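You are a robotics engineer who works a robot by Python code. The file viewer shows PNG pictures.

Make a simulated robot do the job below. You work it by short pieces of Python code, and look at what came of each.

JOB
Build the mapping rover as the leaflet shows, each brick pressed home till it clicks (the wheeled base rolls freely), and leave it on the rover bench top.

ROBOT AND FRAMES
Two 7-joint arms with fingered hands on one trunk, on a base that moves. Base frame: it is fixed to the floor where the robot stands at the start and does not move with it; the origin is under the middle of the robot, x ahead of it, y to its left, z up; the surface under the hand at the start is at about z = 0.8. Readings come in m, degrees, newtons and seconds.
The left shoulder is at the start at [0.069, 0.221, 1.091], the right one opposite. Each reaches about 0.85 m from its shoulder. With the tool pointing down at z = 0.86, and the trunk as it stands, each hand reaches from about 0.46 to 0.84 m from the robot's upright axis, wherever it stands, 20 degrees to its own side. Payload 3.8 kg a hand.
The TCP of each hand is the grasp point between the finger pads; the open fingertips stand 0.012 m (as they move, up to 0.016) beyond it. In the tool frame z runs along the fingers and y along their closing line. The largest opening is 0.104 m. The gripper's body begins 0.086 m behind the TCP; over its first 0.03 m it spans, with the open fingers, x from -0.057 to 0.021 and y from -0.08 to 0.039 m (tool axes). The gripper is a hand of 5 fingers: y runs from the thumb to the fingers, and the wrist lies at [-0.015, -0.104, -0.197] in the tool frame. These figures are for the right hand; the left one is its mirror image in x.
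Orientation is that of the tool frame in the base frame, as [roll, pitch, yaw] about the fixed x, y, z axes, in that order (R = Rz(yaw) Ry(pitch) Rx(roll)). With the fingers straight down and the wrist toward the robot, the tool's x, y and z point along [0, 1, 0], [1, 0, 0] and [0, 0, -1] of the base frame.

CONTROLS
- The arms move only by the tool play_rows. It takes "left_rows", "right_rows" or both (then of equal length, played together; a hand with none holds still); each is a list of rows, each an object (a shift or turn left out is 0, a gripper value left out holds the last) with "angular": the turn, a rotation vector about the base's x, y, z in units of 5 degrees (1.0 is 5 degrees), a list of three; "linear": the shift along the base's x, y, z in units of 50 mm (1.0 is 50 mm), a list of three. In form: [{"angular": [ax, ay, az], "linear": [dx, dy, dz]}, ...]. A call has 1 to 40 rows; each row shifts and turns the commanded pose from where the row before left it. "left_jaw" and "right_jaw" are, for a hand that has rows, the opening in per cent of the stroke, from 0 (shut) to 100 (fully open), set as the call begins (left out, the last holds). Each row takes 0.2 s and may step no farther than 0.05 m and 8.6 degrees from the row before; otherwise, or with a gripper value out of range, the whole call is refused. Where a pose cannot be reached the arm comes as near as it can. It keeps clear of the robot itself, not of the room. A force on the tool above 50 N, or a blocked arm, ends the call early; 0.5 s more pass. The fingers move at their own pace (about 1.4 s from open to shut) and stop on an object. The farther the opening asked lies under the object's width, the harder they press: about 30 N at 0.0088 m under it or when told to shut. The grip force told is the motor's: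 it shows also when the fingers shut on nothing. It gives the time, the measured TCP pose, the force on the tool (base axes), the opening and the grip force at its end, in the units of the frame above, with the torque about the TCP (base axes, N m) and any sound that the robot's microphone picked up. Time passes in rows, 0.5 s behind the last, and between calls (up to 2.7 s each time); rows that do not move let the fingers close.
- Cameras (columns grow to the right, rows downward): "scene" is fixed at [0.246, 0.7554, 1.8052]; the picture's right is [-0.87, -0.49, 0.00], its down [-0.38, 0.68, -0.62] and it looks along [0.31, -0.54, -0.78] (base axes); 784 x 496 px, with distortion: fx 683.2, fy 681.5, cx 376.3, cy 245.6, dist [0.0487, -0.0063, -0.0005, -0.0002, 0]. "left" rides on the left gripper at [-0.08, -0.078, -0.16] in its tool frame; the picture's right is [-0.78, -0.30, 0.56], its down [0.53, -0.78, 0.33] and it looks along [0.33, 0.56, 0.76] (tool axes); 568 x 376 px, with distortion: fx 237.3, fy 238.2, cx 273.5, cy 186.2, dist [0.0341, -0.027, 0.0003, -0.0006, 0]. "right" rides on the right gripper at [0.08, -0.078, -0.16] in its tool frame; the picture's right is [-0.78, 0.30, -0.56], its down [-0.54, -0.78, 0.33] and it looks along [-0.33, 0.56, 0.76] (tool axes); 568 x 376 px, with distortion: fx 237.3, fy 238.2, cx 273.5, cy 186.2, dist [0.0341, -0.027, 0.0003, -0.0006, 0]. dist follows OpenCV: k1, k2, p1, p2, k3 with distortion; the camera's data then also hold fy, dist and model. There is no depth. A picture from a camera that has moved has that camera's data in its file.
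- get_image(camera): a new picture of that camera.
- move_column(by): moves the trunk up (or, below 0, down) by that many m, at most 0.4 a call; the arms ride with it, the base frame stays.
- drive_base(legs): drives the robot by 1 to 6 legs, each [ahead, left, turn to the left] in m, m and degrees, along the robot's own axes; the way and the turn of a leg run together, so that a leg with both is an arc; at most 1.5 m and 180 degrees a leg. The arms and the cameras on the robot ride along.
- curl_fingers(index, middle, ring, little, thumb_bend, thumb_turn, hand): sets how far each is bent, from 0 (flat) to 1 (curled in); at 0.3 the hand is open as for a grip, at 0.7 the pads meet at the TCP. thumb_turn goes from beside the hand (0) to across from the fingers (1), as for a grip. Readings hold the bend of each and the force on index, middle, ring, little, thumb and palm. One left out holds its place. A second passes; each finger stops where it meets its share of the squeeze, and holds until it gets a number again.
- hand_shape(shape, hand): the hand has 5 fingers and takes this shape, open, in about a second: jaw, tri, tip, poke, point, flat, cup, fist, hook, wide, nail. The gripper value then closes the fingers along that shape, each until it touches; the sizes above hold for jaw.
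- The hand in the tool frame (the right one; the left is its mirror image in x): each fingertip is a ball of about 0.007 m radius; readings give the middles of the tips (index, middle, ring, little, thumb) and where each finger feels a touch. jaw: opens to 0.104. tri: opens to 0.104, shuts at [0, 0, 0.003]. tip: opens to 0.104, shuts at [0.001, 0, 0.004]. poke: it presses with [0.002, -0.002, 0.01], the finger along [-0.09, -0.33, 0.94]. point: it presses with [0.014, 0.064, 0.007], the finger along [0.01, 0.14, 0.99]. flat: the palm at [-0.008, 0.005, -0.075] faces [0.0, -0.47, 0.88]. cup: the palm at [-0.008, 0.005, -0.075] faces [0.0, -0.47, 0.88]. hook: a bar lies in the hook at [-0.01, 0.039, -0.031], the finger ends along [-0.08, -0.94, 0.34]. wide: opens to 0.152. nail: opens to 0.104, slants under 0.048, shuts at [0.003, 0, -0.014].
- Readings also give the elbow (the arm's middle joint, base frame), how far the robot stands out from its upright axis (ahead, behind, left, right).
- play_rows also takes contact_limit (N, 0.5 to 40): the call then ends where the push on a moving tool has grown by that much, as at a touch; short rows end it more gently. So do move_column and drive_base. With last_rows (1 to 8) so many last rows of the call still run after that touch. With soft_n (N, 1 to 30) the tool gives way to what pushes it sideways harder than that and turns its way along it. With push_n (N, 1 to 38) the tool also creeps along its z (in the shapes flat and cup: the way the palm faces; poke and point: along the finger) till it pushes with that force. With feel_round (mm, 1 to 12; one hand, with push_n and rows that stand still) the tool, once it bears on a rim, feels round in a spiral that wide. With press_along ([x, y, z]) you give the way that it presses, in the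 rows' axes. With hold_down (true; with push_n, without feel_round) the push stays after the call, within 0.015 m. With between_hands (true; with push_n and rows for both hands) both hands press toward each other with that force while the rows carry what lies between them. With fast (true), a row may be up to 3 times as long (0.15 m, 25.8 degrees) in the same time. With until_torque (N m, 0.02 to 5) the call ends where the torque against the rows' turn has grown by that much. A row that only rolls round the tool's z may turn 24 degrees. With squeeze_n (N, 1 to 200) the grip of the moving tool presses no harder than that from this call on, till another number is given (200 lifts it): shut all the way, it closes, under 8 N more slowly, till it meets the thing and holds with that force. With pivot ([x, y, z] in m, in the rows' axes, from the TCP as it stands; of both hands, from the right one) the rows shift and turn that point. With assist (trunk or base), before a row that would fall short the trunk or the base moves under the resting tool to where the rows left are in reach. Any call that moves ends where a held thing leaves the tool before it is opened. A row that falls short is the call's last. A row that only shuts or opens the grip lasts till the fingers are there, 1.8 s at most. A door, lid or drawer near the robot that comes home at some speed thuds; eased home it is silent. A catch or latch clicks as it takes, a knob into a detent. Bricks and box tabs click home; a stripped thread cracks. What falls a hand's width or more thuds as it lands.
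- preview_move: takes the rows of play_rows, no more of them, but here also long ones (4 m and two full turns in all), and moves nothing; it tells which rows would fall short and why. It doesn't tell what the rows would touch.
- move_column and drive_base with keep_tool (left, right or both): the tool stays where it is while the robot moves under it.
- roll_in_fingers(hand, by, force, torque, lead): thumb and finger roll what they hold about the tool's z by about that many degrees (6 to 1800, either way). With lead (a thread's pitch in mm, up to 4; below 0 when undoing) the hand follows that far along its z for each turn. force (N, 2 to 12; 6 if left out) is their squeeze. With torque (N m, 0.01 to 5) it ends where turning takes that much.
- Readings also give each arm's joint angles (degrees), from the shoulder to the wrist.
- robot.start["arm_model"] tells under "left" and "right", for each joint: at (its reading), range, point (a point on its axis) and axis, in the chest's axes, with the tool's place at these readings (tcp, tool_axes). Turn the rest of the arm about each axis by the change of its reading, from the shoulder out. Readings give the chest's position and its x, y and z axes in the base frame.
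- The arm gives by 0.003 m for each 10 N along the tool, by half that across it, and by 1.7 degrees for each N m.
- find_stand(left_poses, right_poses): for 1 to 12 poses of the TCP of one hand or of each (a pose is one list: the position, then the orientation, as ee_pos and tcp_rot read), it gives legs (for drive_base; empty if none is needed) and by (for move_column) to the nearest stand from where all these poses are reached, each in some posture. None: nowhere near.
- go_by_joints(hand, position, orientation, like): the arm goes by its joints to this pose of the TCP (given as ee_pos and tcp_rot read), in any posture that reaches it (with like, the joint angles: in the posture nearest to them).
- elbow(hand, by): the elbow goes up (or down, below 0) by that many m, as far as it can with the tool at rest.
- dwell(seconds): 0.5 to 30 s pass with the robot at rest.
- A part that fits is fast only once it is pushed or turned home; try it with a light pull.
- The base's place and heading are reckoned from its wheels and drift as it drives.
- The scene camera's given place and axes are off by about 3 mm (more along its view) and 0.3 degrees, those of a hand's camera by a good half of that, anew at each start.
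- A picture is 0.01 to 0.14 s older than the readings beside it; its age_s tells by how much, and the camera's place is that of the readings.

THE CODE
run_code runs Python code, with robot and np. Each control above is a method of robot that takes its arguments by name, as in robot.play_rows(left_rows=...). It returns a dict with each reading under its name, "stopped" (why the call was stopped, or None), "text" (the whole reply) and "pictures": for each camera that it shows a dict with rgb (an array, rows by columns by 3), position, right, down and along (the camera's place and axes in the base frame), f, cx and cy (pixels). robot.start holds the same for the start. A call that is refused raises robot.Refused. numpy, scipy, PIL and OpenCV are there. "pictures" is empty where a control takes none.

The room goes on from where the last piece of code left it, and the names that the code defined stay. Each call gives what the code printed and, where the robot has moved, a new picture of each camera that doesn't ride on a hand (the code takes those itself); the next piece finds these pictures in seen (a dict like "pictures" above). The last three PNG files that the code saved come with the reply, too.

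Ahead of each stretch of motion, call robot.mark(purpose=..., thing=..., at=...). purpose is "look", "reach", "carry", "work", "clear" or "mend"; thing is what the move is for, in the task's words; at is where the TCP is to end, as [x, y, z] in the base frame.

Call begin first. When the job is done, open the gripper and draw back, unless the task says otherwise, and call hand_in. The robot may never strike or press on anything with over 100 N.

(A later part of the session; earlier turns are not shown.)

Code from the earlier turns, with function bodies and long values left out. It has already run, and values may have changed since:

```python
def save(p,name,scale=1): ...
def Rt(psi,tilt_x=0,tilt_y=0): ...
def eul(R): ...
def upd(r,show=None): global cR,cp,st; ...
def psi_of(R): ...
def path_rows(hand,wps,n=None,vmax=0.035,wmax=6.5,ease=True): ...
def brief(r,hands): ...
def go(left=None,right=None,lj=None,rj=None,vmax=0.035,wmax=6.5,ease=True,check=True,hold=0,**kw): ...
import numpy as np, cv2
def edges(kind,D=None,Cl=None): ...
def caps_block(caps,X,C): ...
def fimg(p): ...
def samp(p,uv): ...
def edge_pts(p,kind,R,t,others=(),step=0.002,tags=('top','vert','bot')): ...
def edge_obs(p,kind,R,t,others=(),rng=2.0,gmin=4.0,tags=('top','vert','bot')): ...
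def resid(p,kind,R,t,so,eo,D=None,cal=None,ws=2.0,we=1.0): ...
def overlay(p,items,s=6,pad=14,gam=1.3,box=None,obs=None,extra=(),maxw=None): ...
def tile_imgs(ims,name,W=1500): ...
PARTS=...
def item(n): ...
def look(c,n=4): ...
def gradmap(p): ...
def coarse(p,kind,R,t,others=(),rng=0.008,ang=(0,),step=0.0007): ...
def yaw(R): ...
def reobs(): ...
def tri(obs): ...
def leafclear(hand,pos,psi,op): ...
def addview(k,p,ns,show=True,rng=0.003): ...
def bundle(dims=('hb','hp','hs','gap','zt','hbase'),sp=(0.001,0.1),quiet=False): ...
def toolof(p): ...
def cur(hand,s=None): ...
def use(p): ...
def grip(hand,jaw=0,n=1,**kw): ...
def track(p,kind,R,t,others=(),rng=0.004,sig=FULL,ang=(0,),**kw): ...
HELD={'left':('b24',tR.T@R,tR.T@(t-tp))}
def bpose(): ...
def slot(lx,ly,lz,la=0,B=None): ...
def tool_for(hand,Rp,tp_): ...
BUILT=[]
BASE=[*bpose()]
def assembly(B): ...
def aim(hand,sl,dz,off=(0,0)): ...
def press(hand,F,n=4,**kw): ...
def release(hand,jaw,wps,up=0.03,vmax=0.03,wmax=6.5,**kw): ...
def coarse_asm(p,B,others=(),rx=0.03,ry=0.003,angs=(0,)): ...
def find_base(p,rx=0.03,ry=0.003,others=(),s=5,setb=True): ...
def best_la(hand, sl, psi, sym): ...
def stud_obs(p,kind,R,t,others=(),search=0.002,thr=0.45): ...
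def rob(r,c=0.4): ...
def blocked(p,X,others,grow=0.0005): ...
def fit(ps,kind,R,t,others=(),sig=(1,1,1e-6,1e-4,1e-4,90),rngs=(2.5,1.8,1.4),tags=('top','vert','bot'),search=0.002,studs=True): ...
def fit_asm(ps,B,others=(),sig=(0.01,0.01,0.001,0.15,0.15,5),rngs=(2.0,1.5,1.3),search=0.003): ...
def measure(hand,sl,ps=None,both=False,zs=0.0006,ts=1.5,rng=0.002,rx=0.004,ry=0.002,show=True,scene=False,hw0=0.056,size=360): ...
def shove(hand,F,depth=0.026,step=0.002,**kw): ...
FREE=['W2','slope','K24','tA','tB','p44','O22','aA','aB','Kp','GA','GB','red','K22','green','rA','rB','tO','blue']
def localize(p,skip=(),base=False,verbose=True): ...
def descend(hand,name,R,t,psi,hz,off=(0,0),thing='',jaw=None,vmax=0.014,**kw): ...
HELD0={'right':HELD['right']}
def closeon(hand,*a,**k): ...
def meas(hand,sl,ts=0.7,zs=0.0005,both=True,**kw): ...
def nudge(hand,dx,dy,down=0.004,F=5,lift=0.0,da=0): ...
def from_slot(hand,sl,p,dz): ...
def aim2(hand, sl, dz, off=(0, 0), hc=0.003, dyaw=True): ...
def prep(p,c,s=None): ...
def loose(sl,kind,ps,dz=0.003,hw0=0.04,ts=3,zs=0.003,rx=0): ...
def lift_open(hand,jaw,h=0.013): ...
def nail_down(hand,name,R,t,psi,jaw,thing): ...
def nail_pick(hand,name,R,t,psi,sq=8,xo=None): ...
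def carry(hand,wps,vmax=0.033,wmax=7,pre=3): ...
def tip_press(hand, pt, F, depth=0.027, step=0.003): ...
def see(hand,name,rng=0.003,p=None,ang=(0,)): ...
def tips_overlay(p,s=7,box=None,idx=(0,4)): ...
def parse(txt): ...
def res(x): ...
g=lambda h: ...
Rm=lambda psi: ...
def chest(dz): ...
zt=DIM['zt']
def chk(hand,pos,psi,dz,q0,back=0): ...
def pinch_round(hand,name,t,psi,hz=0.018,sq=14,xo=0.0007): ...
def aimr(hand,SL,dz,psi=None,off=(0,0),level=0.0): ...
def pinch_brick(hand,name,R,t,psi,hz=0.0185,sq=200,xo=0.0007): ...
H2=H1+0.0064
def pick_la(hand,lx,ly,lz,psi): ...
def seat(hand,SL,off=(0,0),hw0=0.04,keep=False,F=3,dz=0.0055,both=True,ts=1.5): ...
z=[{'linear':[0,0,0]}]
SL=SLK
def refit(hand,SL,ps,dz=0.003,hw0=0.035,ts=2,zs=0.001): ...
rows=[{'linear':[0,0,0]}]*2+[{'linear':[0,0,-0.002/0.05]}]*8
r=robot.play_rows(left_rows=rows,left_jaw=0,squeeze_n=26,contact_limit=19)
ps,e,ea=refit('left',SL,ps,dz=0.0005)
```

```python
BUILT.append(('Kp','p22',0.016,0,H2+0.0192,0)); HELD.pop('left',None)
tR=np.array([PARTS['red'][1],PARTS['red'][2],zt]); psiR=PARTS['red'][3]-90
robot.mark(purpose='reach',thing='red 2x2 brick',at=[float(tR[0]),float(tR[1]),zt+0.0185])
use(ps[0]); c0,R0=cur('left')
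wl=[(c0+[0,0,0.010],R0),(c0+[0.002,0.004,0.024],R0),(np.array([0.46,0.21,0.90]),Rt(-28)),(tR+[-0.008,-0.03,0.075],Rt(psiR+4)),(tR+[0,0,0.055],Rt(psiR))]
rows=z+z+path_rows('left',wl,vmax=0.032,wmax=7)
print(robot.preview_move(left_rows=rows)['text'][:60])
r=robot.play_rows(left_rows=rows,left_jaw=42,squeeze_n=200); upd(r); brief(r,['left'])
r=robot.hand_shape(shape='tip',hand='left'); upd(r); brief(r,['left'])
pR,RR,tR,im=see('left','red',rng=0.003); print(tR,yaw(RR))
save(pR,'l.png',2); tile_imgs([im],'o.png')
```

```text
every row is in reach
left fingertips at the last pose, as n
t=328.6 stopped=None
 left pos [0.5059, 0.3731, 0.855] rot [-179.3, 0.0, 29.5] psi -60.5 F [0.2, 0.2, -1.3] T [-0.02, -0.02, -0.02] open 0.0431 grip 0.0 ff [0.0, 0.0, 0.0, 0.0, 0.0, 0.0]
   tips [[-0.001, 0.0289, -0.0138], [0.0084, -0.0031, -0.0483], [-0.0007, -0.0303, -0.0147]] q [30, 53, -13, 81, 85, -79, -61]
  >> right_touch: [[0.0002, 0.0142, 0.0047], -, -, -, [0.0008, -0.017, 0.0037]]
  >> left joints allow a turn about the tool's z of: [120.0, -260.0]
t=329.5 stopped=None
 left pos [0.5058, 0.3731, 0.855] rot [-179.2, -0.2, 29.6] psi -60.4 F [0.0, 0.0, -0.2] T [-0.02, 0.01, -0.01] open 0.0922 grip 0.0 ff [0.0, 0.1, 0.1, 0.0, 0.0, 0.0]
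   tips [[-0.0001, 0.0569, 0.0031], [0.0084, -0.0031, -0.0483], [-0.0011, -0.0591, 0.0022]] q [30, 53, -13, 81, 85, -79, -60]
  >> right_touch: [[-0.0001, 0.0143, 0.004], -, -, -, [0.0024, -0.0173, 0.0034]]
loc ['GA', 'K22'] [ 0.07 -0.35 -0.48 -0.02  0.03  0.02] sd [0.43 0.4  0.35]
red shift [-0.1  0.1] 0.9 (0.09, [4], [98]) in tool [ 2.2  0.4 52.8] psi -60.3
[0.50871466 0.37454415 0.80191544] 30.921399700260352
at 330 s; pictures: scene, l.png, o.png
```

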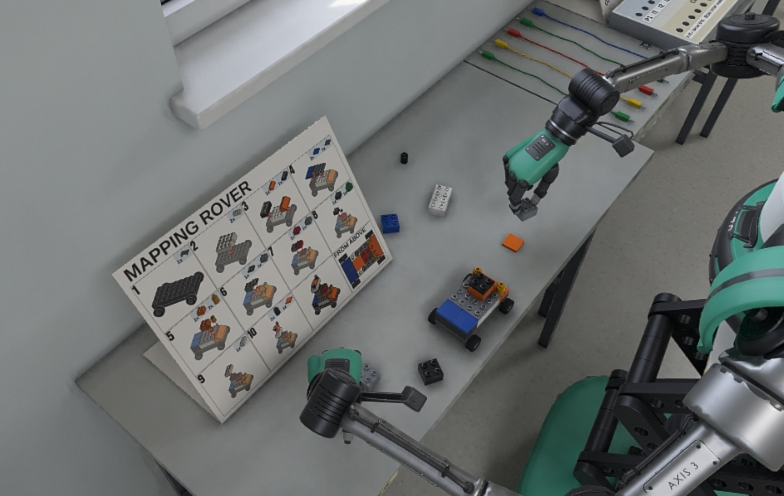

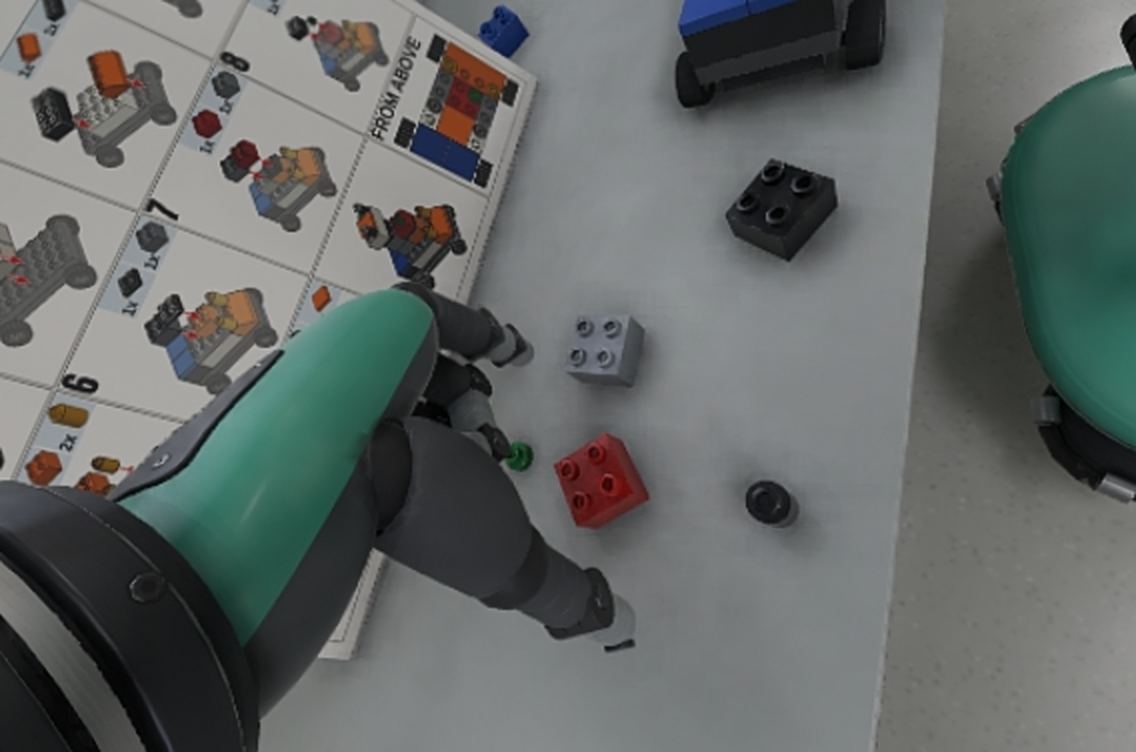

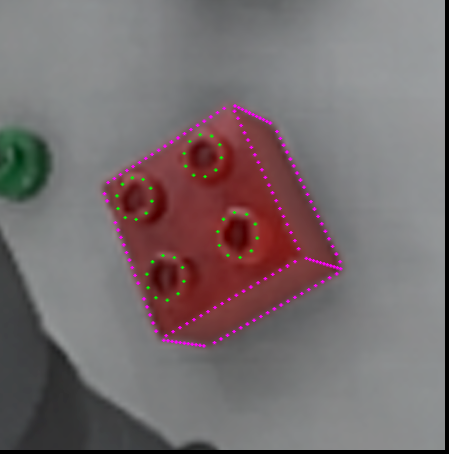

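```python
def pinch_brick(hand,name,R,t,psi,hz=0.0185,sq=200,xo=0.0007,jaw=None,vmax=0.008):
    Rg=Rt(psi); sx=1 if hand=='right' else -1
    tg=t+np.array([0,0,hz])-Rg@np.array([sx*xo,0.0005,0])
    kw={} if jaw is None else {('rj' if hand=='right' else 'lj'):jaw}
    r=go(**{hand:[(tg+[0,0,0.008],Rg),(tg,Rg)]},vmax=vmax,**kw)
    p,R,t,im=see(hand,name,rng=0.001)
    Pt,Rl=toolof(p); e=Rl.T@(t-Pt)
    if abs(e[0]-sx*xo)>0.003 or abs(e[1]-0.0005)>0.004 or abs(e[2]-hz)>0.0022:
        print('recentre',e)
        tg=t+np.array([0,0,hz])-Rg@np.array([sx*xo,0.0005,0])
        r=go(**{hand:[(tg,Rg)]},vmax=0.004)
        p,R,t,im=see(hand,name,rng=0.001)
    r=grip(hand,0,1,squeeze_n=sq)
    p=look(hand); localize(p,skip=(name,))
    k=PARTS[name][0]
    o=track(p,k,R,t,rng=0.003,sig=(0.003,0.003,0.0005,2,2,4),ang=(-2,0,2))
    Pt,Rl=toolof(p); R2,t2=o[0],o[1]
    print('held',np.round(Rl.T@(t2-Pt)*1000,1),np.round(eul(o[0]),1),o[-1])
    HELD[hand]=(k,Rl.T@R2,Rl.T@(t2-Pt)); HELD0[hand]=HELD[hand]; use(p)
    if name in FREE: FREE.remove(name)
    tile_imgs([im,overlay(p,[(k,R2,t2)],s=8)],'o.png')
    return p
p=pinch_brick('left','red',RR,tR,yaw(RR)-90,jaw=48,vmax=0.007)
pr=look('right'); localize(pr); out=find_base(pr,rx=0.006,ry=0.003); print(BASE[1],yaw(BASE[0]))
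```

```text
t=331.8 stopped=None
 left pos [0.51, 0.3785, 0.8208] rot [179.8, 0.4, 30.6] psi -59.4 F [-0.7, 0.7, 0.0] T [0.02, 0.01, 0.0] open 0.0489 grip 0.0 ff [0.0, 0.0, 0.1, 0.0, 0.1, 0.0]
   tips [[0.0, 0.032, 0.0045], [0.0075, -0.0028, -0.0469], [0.0001, -0.0327, 0.0026]] q [29, 50, -14, 76, 85, -77, -64]
  >> right_touch: [[0.0001, 0.0137, 0.0037], -, -, -, [0.0013, -0.0171, 0.0031]]
  >> left joints allow a turn about the tool's z of: [100.0, -260.0]
loc ['GA', 'K22'] [ 0.03 -0.99  0.65 -0.11 -0.01  0.01] sd [0.39 0.35 0.33]
red shift [-0.   0.1] 0.8 (0.05, [3], [95]) in tool [-3.4  1.  19.8] psi -59.4
t=333.5 stopped=None
 left pos [0.5098, 0.3777, 0.8228] rot [179.8, 0.4, 30.6] psi -59.4 F [0.7, -0.4, 0.1] T [-0.02, -0.03, -0.03] open 0.0252 grip 29.8 ff [27.6, 0.2, 0.0, 0.0, 27.7, 0.1]
   tips [[-0.0007, 0.0199, 0.0039], [0.0082, -0.0025, -0.0517], [0.0007, -0.0179, 0.0016]] q [29, 50, -14, 76, 85, -77, -64]
  >> left_mean force: [-0.11, 0.04, 0.03]
  >> left_touch: [[-0.0006, 0.0166, 0.0028], -, -, -, [0.0008, -0.0145, 0.002]]
  >> right_mean force: [0.15, 0.16, -0.15]
  >> right_touch: [[-0.0004, 0.0141, 0.0043], -, -, -, [0.0011, -0.0168, 0.0035]]
  >> left joints allow a turn about the tool's z of: [100.0, -260.0]
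loc ['GA', 'K22'] [ 0.38  0.65  0.66 -0.01 -0.02  0.06] sd [0.39 0.35 0.33]
held [-3.   0.2 19.4] [ 0.7 -0.3 28.4] (0.06, [1], [62])
loc ['tO'] [-0.39 -0.76 -0.4  -0.08  0.06 -0.03] sd [0.54 0.58 0.75]
right base [417.7 111.7 802.4] [  -0.13    0.01 -101.25] (0.12, 10, 549) moved [ 0.2 -0.3 -0.8]
[0.41765367 0.11169076 0.80242157] -101.24869996045705
at 333 s; pictures: scene, o.png
```

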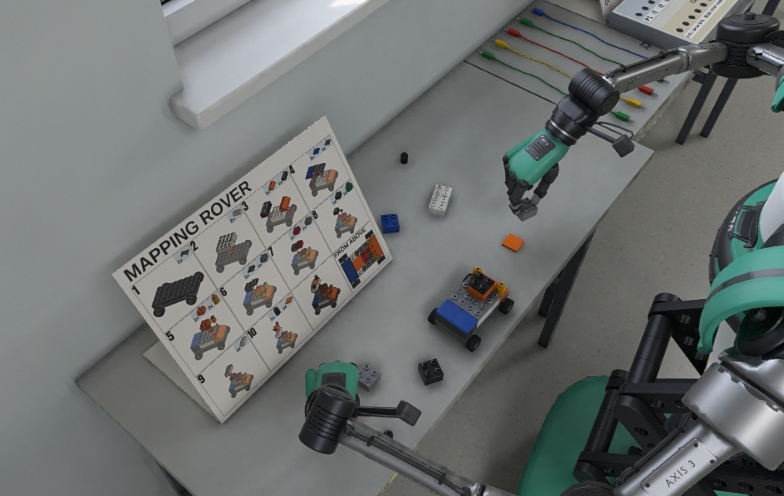

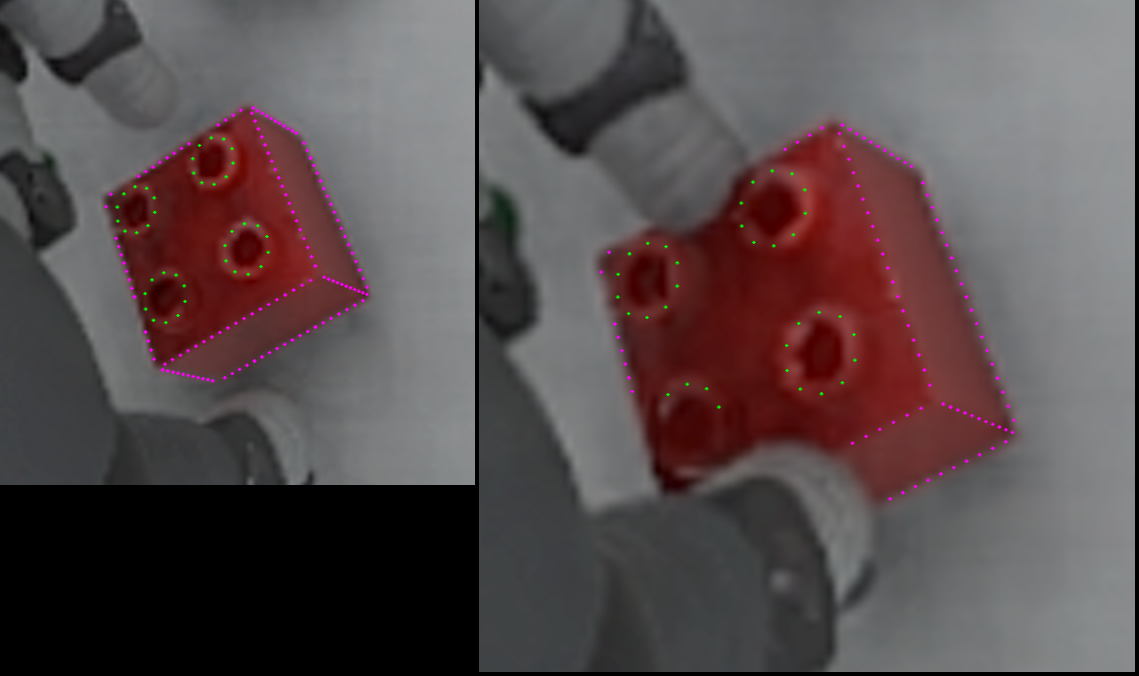

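```python
use(pr)
SL=pick_la('right',-0.016,0,H2,-10)
pos,Rr=aim('right',SL,0.012,off=(-0.0035,0)); print(SL,pos,psi_of(Rr),eul(Rr))
robot.mark(purpose='carry',thing='grey 2x2 brick',at=[float(x) for x in aim('right',SL,0)[0]])
wr=[(np.array([0.43,0.0,0.922]),Rt(30)),(np.array([0.426,0.09,0.93]),Rt(0)),(pos+[0.001,0.003,0.027],Rr),(pos+[0,0.001,0.012],Rr),(pos,Rr)]
c0,R0=cur('left')
wl=[(c0+[0,0,0.025],R0),(np.array([0.505,0.34,0.89]),Rt(-75)),(np.array([0.50,0.29,0.915]),Rt(-92))]
r=go(left=wl,right=wr,vmax=0.026,wmax=6.5)
ps,e,ea=meas('right',SL,ts=3,zs=0.0006,rng=0,rx=0.002,hw0=0.04)
```

```text
(-0.016, 0, 0.0576, 0) [0.42269979 0.12990048 0.89230638] -11.784599737754002 [178.98850089   0.62189394  78.20442043]
t=337.0 stopped=None
 left pos [0.498, 0.291, 0.9139] rot [179.9, 0.2, -1.7] psi -91.7 F [0.6, -0.3, 0.7] T [0.03, 0.0, -0.02] open 0.0252 grip 29.8 ff [27.0, 0.1, 0.0, 0.0, 27.0, 0.1]
   tips [[-0.0007, 0.0199, 0.0039], [0.0081, -0.0019, -0.0583], [-0.0008, -0.0196, 0.002]] q [46, 45, -22, 80, 89, -99, -74]
 right pos [0.4223, 0.1308, 0.8904] rot [178.7, 0.8, 78.3] psi -11.7 F [-0.3, -0.6, 0.3] T [0.01, -0.04, -0.02] open 0.0197 grip 30.1 ff [29.9, 0.0, 0.0, 0.0, 29.7, 0.1]
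   tips [[0.0, 0.0182, 0.0044], [-0.0077, -0.0019, -0.0588], [0.0003, -0.0217, 0.0025]] q [67, -1, -82, 95, 23, -106, 94]
  >> left_touch: [[-0.0015, 0.0156, 0.0037], -, -, -, [-0.0011, -0.0149, 0.0031]]
  >> right_touch: [[0.0, 0.0147, 0.0042], -, -, -, [0.0005, -0.0164, 0.0034]]
  >> left joints allow a turn about the tool's z of: [110.0, -150.0]
  >> right joints allow a turn about the tool's z of: [60.0, -190.0]
held in tool [ 1.52 -1.82 20.06] obs [(3, 58), (4, 43)] | base [[418.0, 111.0, 801.7], [418.2, 110.3, 801.1]] [   0.      0.06 -101.54]
OFF (rover axes, mm) [-4.46 -0.03 11.11] deg [ 0.29  0.06 -0.82] sd [0.28 0.29 0.3  0.61 0.53 0.42]
at 337 s; pictures: scene, a.png
```

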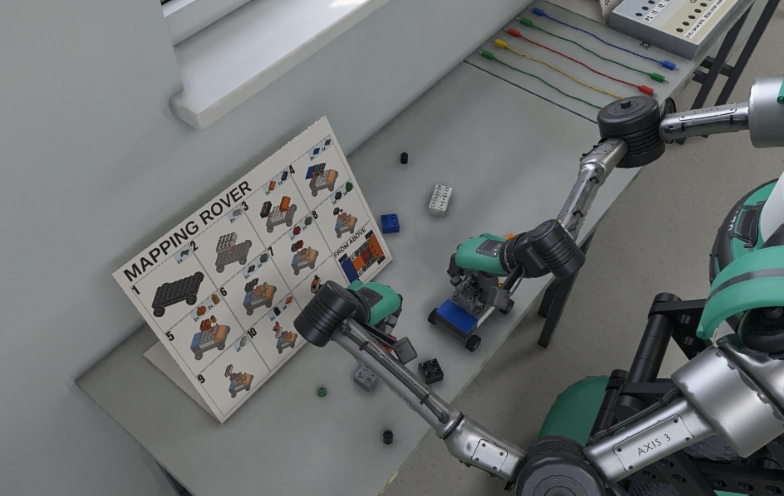

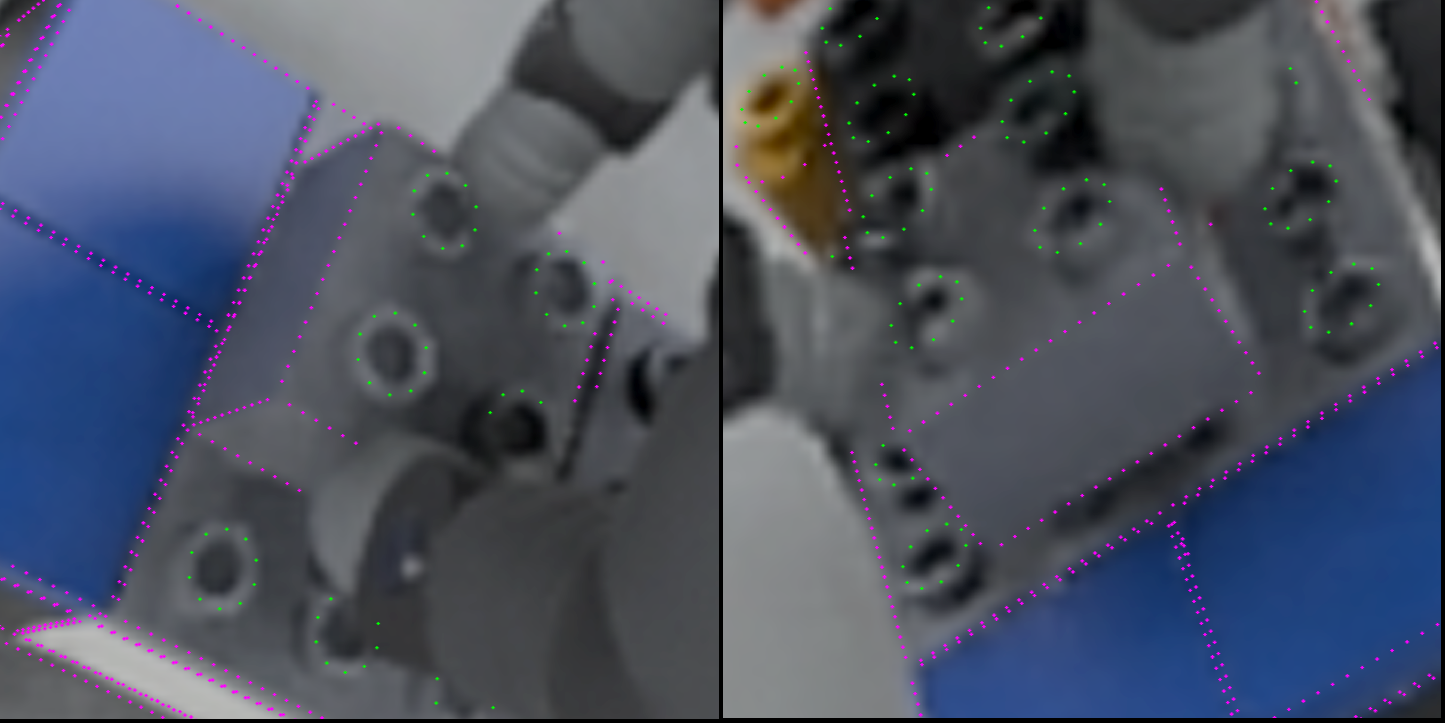

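```python
ps,e,ea=seat('right',SL,off=(-0.0001,0),F=6)
```

```text
t=338.0 stopped=None
 right pos [0.4224, 0.1256, 0.8854] rot [178.8, 0.7, 78.8] psi -11.2 F [-0.3, 0.3, -0.1] T [0.02, -0.02, 0.02] open 0.0197 grip 30.3 ff [29.8, 0.1, 0.0, 0.1, 29.9, 0.0]
   tips [[0.0, 0.0182, 0.0044], [-0.0077, -0.0019, -0.0588], [0.0003, -0.0217, 0.0025]] q [67, 0, -83, 96, 23, -106, 94]
  >> left_touch: [[-0.0005, 0.0169, 0.0044], -, -, -, [-0.0007, -0.015, 0.0017]]
  >> right_touch: [[0.0007, 0.0139, 0.0038], -, -, -, [0.0008, -0.0175, 0.0022]]
  >> right joints allow a turn about the tool's z of: [70.0, -190.0]
held in tool [ 1.52 -1.75 19.86] obs [(3, 55), (3, 36)] | base [[418.0, 110.9, 801.7], [418.3, 110.3, 801.2]] [  -0.04    0.05 -101.7 ]
OFF (rover axes, mm) [-0.44 -0.53  6.24] deg [ 0.6  -0.23  0.01] sd [0.29 0.27 0.3  0.61 0.53 0.42]
e [-0.00044    -0.00052752  0.00624123]
t=339.2 stopped=None
 right pos [0.4216, 0.1255, 0.8817] rot [178.8, 0.7, 78.8] psi -11.2 F [-0.8, 1.1, 3.4] T [0.02, 0.01, -0.01] open 0.0197 grip 29.9 ff [29.9, 0.1, 0.0, 0.1, 30.5, 0.0]
   tips [[0.0, 0.0182, 0.0044], [-0.0077, -0.0019, -0.0588], [0.0003, -0.0217, 0.0025]] q [66, 0, -83, 96, 22, -106, 94]
  >> left_touch: [[-0.0013, 0.0174, 0.0044], -, -, -, [-0.0009, -0.0153, 0.0023]]
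  >> right_touch: [[-0.0001, 0.014, 0.0041], -, -, -, [0.0009, -0.0161, 0.0029]]
  >> right joints allow a turn about the tool's z of: [70.0, -190.0]
held in tool [ 1.4  -1.83 19.19] obs [(3, 58), (3, 31)] | base [[417.6, 110.3, 802.2], [418.0, 109.5, 801.2]] [  -0.05    0.04 -101.35]
OFF (rover axes, mm) [-0.32 -0.15  3.65] deg [ 0.64 -0.87 -0.29] sd [0.27 0.28 0.29 0.62 0.5  0.47]
at 339 s; pictures: scene, a.png
```

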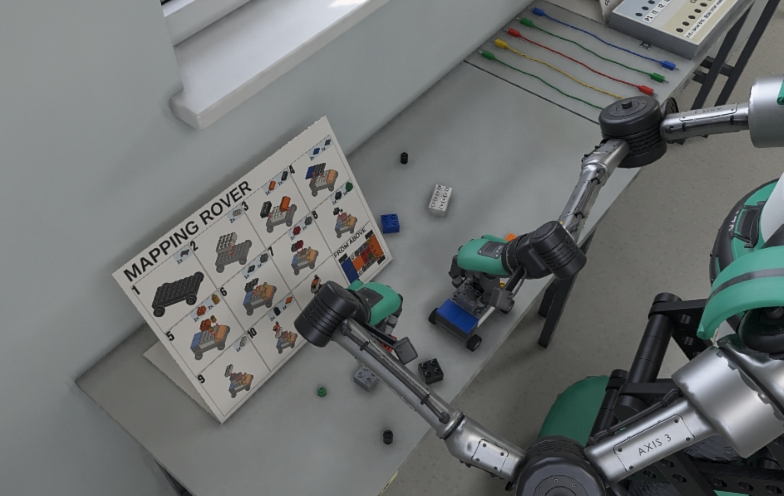

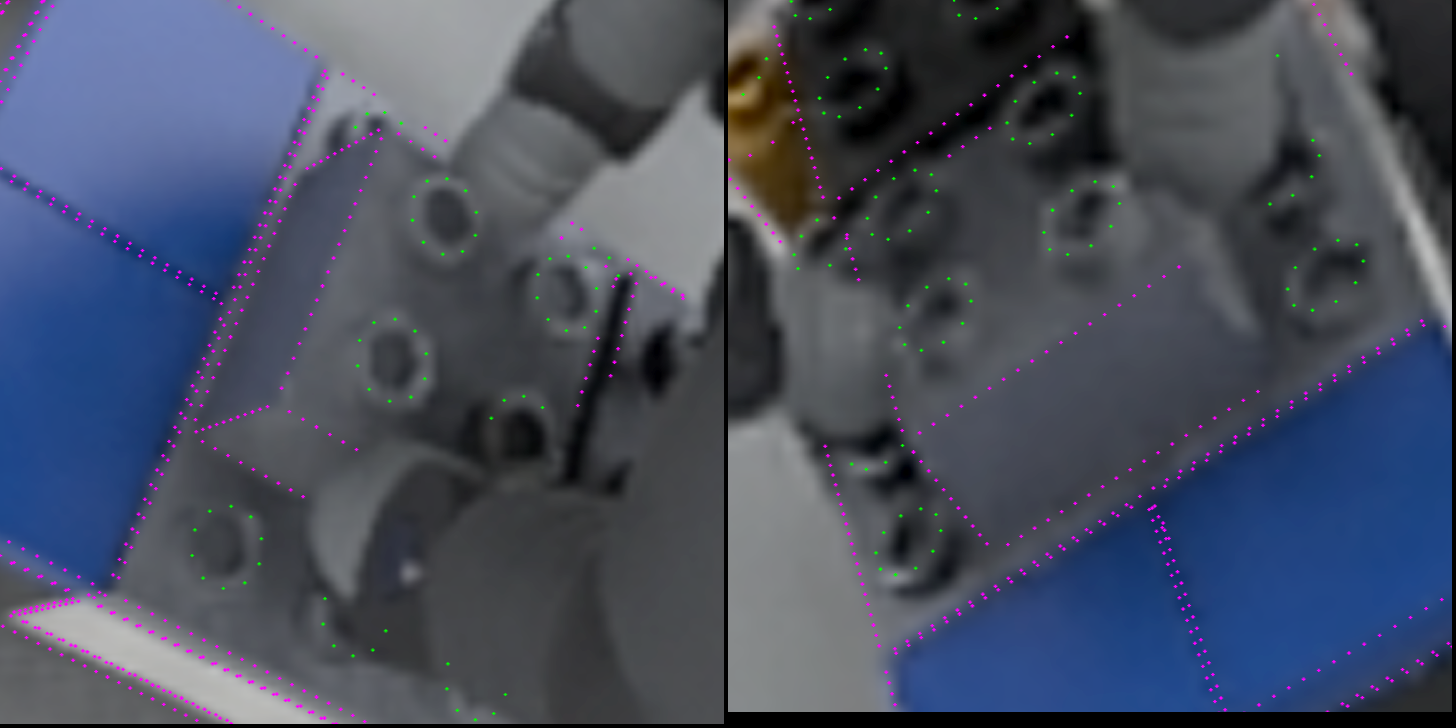

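```python
robot.mark(purpose='work',thing='grey 2x2 brick',at=[float(x) for x in cur('right')[0]-[0,0,0.004]])
r=shove('right',19,depth=0.022,step=0.002)
ps,e,ea=meas('right',SL,ts=1.5,zs=0.001,rng=0,rx=0.003,hw0=0.04)
```

```text
t=341.6 stopped=stopped in row 9 (right hand): the force on the tool changed by as much as was asked; the commanded pose now lies on the row's line, as far along as the tool got
 right pos [0.4226, 0.1283, 0.8793] rot [178.9, 0.6, 78.9] psi -11.1 F [-1.9, -0.5, 2.9] T [-0.01, -0.04, -0.02] open 0.0196 grip 30.4 ff [28.3, 0.1, 0.0, 0.1, 29.3, 0.0]
   tips [[0.0, 0.0182, 0.0044], [-0.0077, -0.0019, -0.0588], [0.0004, -0.0214, 0.0024]] q [66, 0, -83, 96, 22, -105, 94]
  >> left_touch: [[-0.0005, 0.0171, 0.0033], -, -, -, [-0.0018, -0.0147, 0.0019]]
  >> right_touch: [[-0.0002, 0.0147, 0.004], -, -, -, [0.0005, -0.0161, 0.0038]]
  >> right joints allow a turn about the tool's z of: [70.0, -190.0]
  >> heard: click
  >> stopped in row 9 (right hand): the force on the tool changed by as much as was asked; the commanded pose now lies on the row's line, as far along as the tool got
held in tool [ 1.68 -2.04 18.61] obs [(2, 56), (3, 49)] | base [[417.6, 111.0, 801.8], [417.6, 110.4, 801.4]] [  -0.05    0.08 -101.3 ]
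OFF (rover axes, mm) [-0.67 -0.41  0.29] deg [-0.01  0.11 -0.38] sd [0.3  0.3  0.33 0.59 0.57 0.49]
at 342 s; pictures: scene, a.png
```

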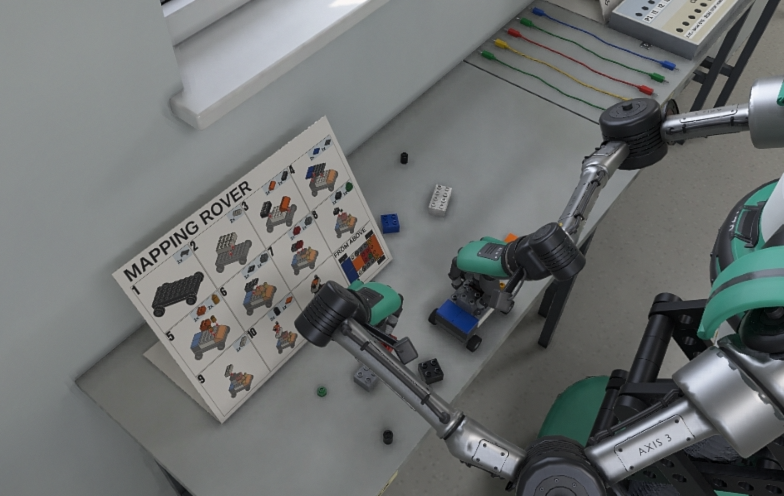

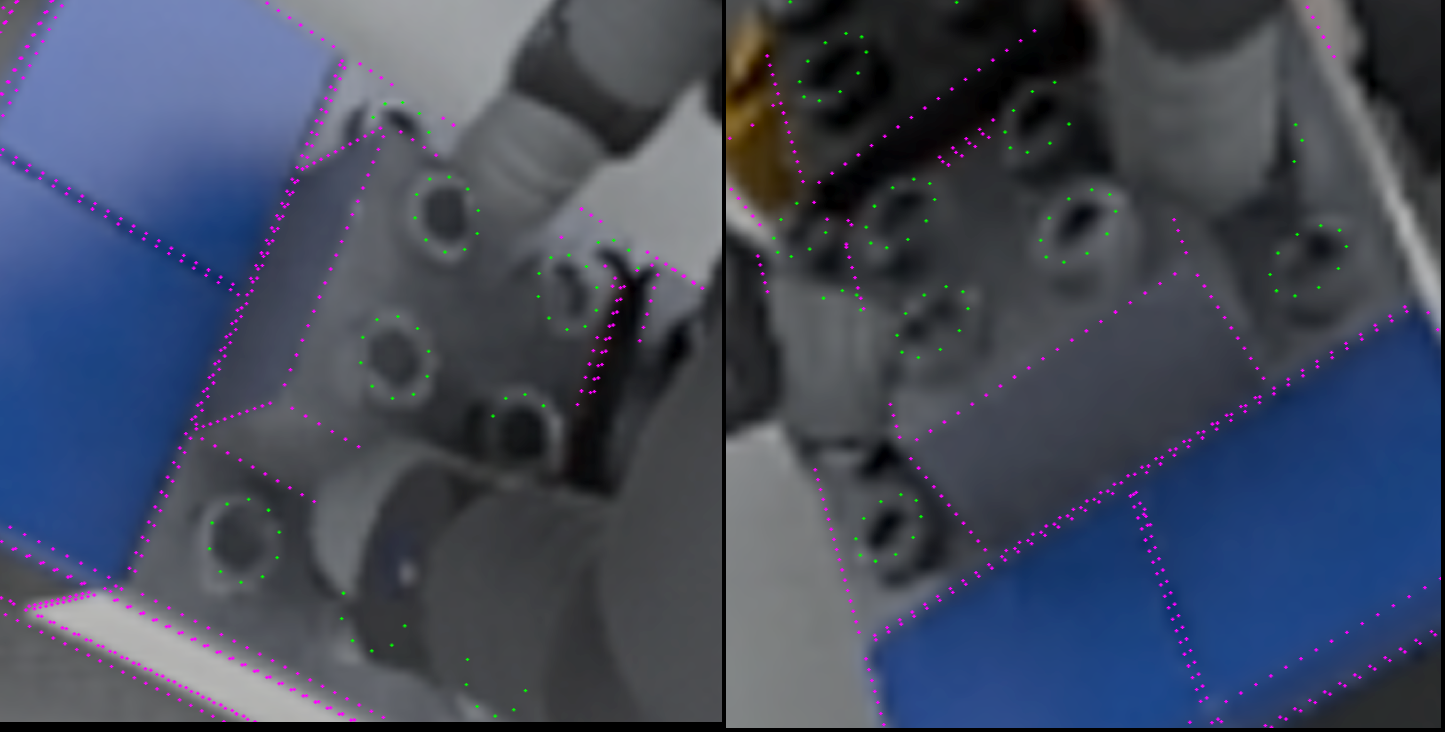

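```python
BUILT.append(('GB','b22',-0.016,0,H2,0)); HELD.pop('right',None)
tW=np.array([PARTS['W2'][1],PARTS['W2'][2],zt]); psiW=PARTS['W2'][3]-90
robot.mark(purpose='reach',thing='white 2x4 brick',at=[float(tW[0]),float(tW[1]),zt+0.0185])
use(ps[0]); c0,R0=cur('right')
wr=[(c0+[0,0,0.014],R0),(c0+[0.003,-0.003,0.036],R0),(np.array([0.48,0.03,0.915]),Rt(-2)),(tW+[-0.014,0.018,0.07],Rt(psiW-2)),(tW+[0,0,0.043],Rt(psiW))]
rows=z+z+path_rows('right',wr,vmax=0.03,wmax=7)
print(robot.preview_move(right_rows=rows)['text'][:60])
r=robot.play_rows(right_rows=rows,right_jaw=48,squeeze_n=200); upd(r); brief(r,['right'])
pW,RW,tW,im=see('right','W2',rng=0.003); print(tW,yaw(RW))
tile_imgs([im],'o.png')
```

```text
every row is in reach
right fingertips at the last pose, as 
t=347.4 stopped=None
 right pos [0.5775, -0.0983, 0.8435] rot [-179.8, 0.0, 102.4] psi 12.4 F [0.5, 1.1, -0.2] T [0.01, -0.02, 0.0] open 0.0513 grip 0.1 ff [0.1, 0.0, 0.0, 0.1, 0.1, 0.0]
   tips [[0.0006, 0.0319, 0.0045], [-0.0072, -0.0021, -0.047], [0.0001, -0.0336, 0.0029]] q [65, 38, -73, 93, 40, -61, 47]
  >> left_touch: [[0.0003, 0.0171, 0.0027], -, -, -, [0.0002, -0.0149, 0.0011]]
  >> right joints allow a turn about the tool's z of: [120.0, -100.0]
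loc ['blue'] [-0.54 -0.06 -0.53 -0.01  0.07  0.01] sd [0.55 0.44 0.6 ]
W2 shift [-0.4 -0.2] -0.1 (0.11, [7], [104]) in tool [ 0.8  1.7 42.4] psi 12.5
[ 0.57959863 -0.09732606  0.80191544] 102.46505270829515
at 347 s; pictures: scene, o.png
```

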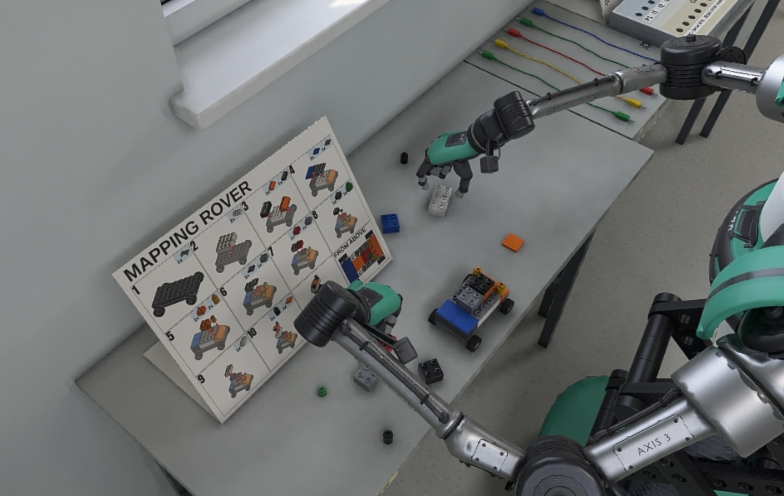

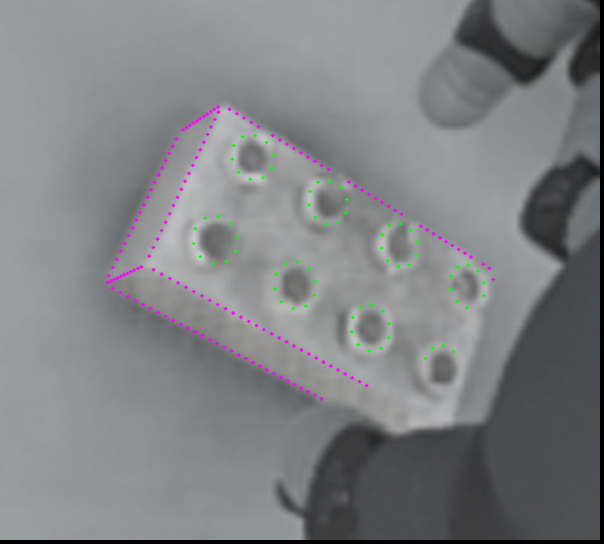

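```python
p=pinch_brick('right','W2',RW,tW,yaw(RW)-90,xo=0.0002)
pl=look('left'); localize(pl); out=find_base(pl,rx=0.005,ry=0.003)
Pt,Rl=toolof(pl); k,Rh,th=HELD['left']
o=fit(pl,k,Rl@Rh,Pt+Rl@th,sig=(0.002,0.002,0.0005,3,3,3)); print(np.round(Rl.T@(o[1]-Pt)*1000,1),eul(o[0]),o[-1])
HELD['left']=(k,Rl.T@o[0],Rl.T@(o[1]-Pt)); HELD0['left']=HELD['left']; use(pl)
SL=pick_la('left',0.016,0,H2+0.0256,-100)
pos,Rr=aim('left',SL,0.011); print(SL,pos,psi_of(Rr),eul(Rr))
robot.mark(purpose='carry',thing='red 2x2 brick',at=[float(x) for x in pos-[0,0,0.011]])
wl=[(np.array([0.455,0.19,0.928]),Rt(-96)),(pos+[0.005,0.014,0.008],Rr),(pos,Rr)]
c0,R0=cur('right')
wr=[(c0+[0,0,0.025],R0),(np.array([0.50,-0.10,0.895]),Rt(38)),(np.array([0.425,-0.095,0.925]),Rt(62))]
r=go(left=wl,right=wr,vmax=0.022,wmax=6)
ps,e,ea=meas('left',SL,ts=3,zs=0.0006,rng=0,rx=0.002,hw0=0.04)
```

```text
t=348.7 stopped=None
 right pos [0.5807, -0.0966, 0.8199] rot [-179.8, 0.0, 102.4] psi 12.4 F [-0.5, -0.2, -0.3] T [0.01, 0.0, 0.03] open 0.0513 grip 0.1 ff [0.0, 0.0, 0.0, 0.1, 0.0, 0.0]
   tips [[0.0006, 0.0319, 0.0045], [-0.0072, -0.0021, -0.047], [0.0001, -0.0336, 0.0029]] q [63, 36, -74, 90, 38, -59, 47]
  >> left_touch: [[-0.0007, 0.016, 0.0036], -, -, -, [0.0019, -0.0154, 0.0017]]
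  >> right joints allow a turn about the tool's z of: [110.0, -100.0]
loc ['blue'] [-0.69  0.34 -0.4   0.02  0.07  0.05] sd [0.53 0.41 0.55]
W2 shift [-0.3 -0.1] -0.3 (0.1, [5], [98]) in tool [ 0.3 -1.4 18.5] psi 12.4
t=350.6 stopped=None
 right pos [0.5809, -0.0966, 0.8194] rot [-179.8, 0.0, 102.4] psi 12.4 F [-0.5, -0.5, -0.4] T [0.0, 0.02, 0.0] open 0.0253 grip 29.7 ff [28.0, 0.1, 0.1, 0.0, 28.0, 0.0]
   tips [[0.0011, 0.0194, 0.0047], [-0.0076, -0.0022, -0.0521], [-0.0001, -0.019, 0.0025]] q [63, 36, -74, 90, 38, -59, 47]
  >> left_mean force: [0.1, 0.11, 0.01]
  >> left_touch: [[-0.0018, 0.0157, 0.0031], -, -, -, [0.0004, -0.0155, 0.0029]]
  >> right_mean force: [-0.17, -0.04, -0.09]
  >> right_touch: [[0.0013, 0.016, 0.0031], -, -, -, [-0.0002, -0.0145, 0.0024]]
  >> right joints allow a turn about the tool's z of: [110.0, -100.0]
loc ['blue'] [-0.56  0.38 -0.38  0.02  0.07  0.04] sd [0.53 0.41 0.55]
held [ 0.7 -0.  17.5] [  1.4  -0.2 103.5] (0.1, [5], [80])
loc ['GA', 'K22'] [-0.   -0.65 -0.15 -0.06  0.01  0.04] sd [0.48 0.47 0.46]
left base [417.5 110.9 801.5] [   0.01   -0.04 -101.36] (0.08, 15, 390) moved [ 0.1 -0.1 -0.3]
[-3.4  0.2 19.5] [ 0.38183144 -0.81666345 -2.59393196] (0.07, [2], [66])
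(0.016, 0, 0.0832, 90) [0.41803469 0.09499705 0.91515128] -100.38762823007056 [179.40805771   0.87076946 -10.39662442]
t=353.7 stopped=None
 left pos [0.4165, 0.094, 0.9136] rot [179.5, 0.9, -10.1] psi -100.1 F [0.4, -0.8, -0.4] T [0.01, 0.0, 0.01] open 0.0245 grip 30.1 ff [26.6, 0.0, 0.1, 0.1, 26.5, 0.0]
   tips [[-0.0001, 0.0196, 0.0026], [0.0081, -0.0019, -0.0583], [-0.0029, -0.0198, 0.0025]] q [41, 35, -32, 106, 83, -94, -52]
 right pos [0.4253, -0.0937, 0.9251] rot [179.8, 0.0, 152.2] psi 62.2 F [0.0, 0.7, 0.2] T [-0.02, -0.02, 0.0] open 0.0243 grip 29.6 ff [28.6, 0.1, 0.0, 0.0, 28.4, 0.1]
   tips [[0.0008, 0.0199, 0.0029], [-0.0075, -0.0017, -0.0597], [-0.0001, -0.019, 0.0025]] q [68, 60, -70, 122, 78, -56, -4]
  >> left_touch: [[-0.0008, 0.0158, 0.0029], -, -, -, [-0.0023, -0.0158, 0.003]]
  >> right_touch: [[0.0004, 0.0166, 0.003], -, -, -, [-0.0001, -0.0147, 0.0022]]
  >> left joints allow a turn about the tool's z of: [140.0, -120.0]
  >> right joints allow a turn about the tool's z of: [150.0, -180.0]
held in tool [-4.95  0.27 19.3 ] obs [(3, 67), (1, 67)] | base [[417.4, 111.9, 802.5], [416.0, 111.7, 802.6]] [   0.03    0.18 -100.96]
OFF (rover axes, mm) [ 2.25 -1.95  8.86] deg [-1.63  0.23  6.67] sd [0.19 0.14 0.18 0.42 0.57 0.37]
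at 354 s; pictures: scene, o.png, a.png
```

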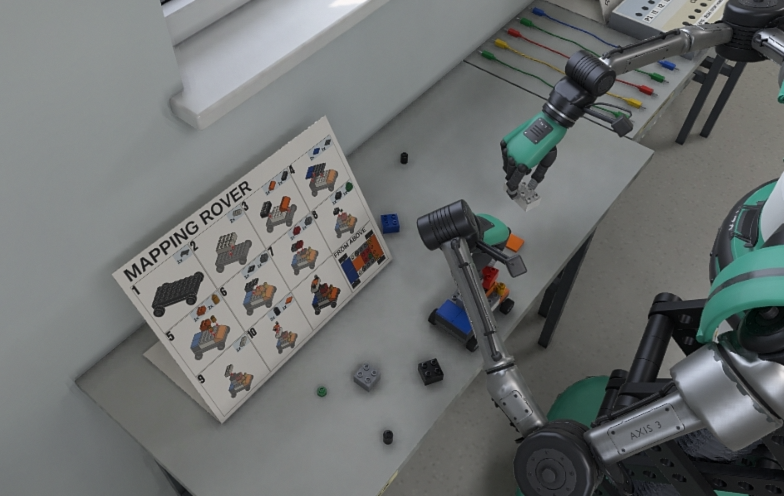

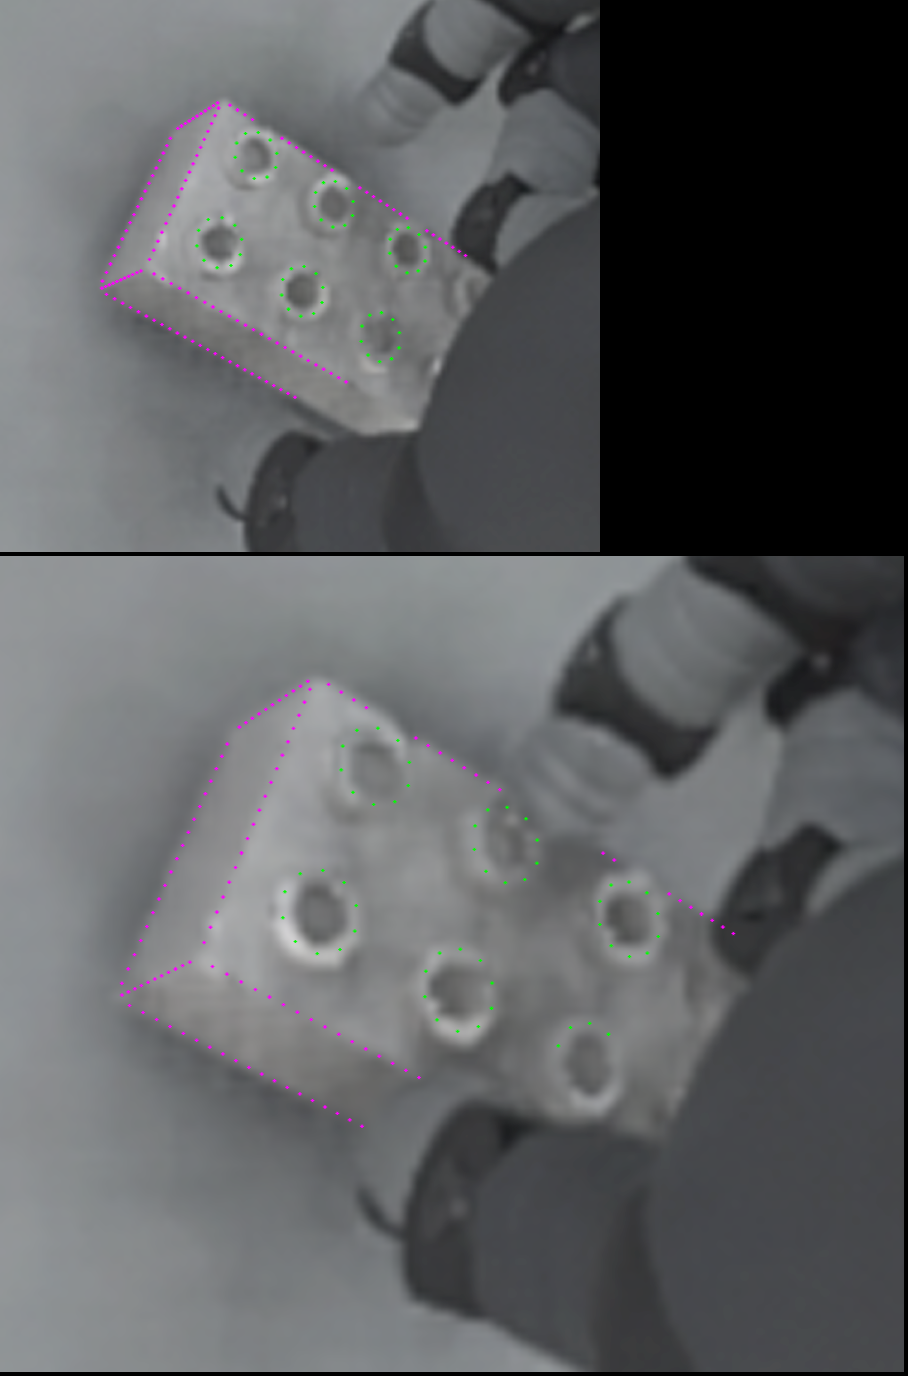

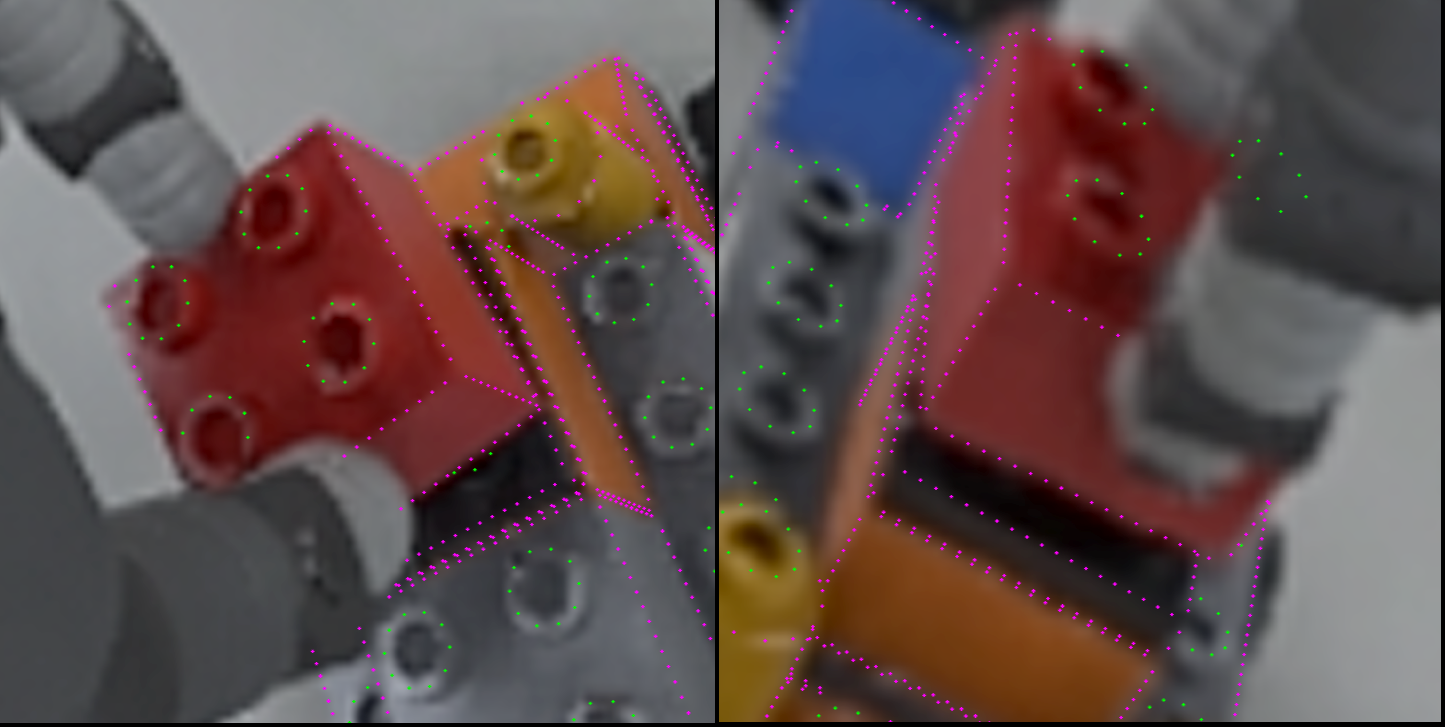

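```python
HELD0['left']=HELD['left']
pos,Rr=aim('left',SL,0.006); print(psi_of(Rr),eul(Rr))
r=go(left=[(pos,Rr)],vmax=0.003,wmax=3)
ps,e,ea=meas('left',SL,ts=3,zs=0.0006,rng=0,rx=0.001,hw0=0.04)
```

```text
-106.7985815816624 [179.4091856   -0.66511833 -16.79172302]
t=355.0 stopped=None
 left pos [0.4197, 0.0961, 0.9116] rot [179.4, -0.7, -17.1] psi -107.1 F [-0.4, 0.4, -0.6] T [0.0, 0.04, 0.03] open 0.0251 grip 30.0 ff [27.8, 0.0, 0.0, 0.1, 27.7, 0.0]
   tips [[-0.0022, 0.0205, 0.0044], [0.0081, -0.0019, -0.0583], [0.0033, -0.019, 0.0018]] q [42, 34, -33, 104, 84, -96, -59]
  >> left_touch: [[-0.0011, 0.017, 0.0026], -, -, -, [0.0033, -0.0152, 0.0029]]
  >> right_touch: [[0.0002, 0.0167, 0.0031], -, -, -, [-0.0004, -0.0155, 0.003]]
  >> left joints allow a turn about the tool's z of: [130.0, -130.0]
held in tool [-4.82 -1.82 19.09] obs [(0, 44), (0, 43)] | base [[417.1, 113.0, 804.0], [416.2, 112.1, 802.0]] [  -0.17    0.1  -100.99]
OFF (rover axes, mm) [-2.57  1.41  6.97] deg [ 1.51 -0.28  0.51] sd [0.35 0.21 0.32 0.99 1.62 0.58]
at 355 s; pictures: scene, a.png
```

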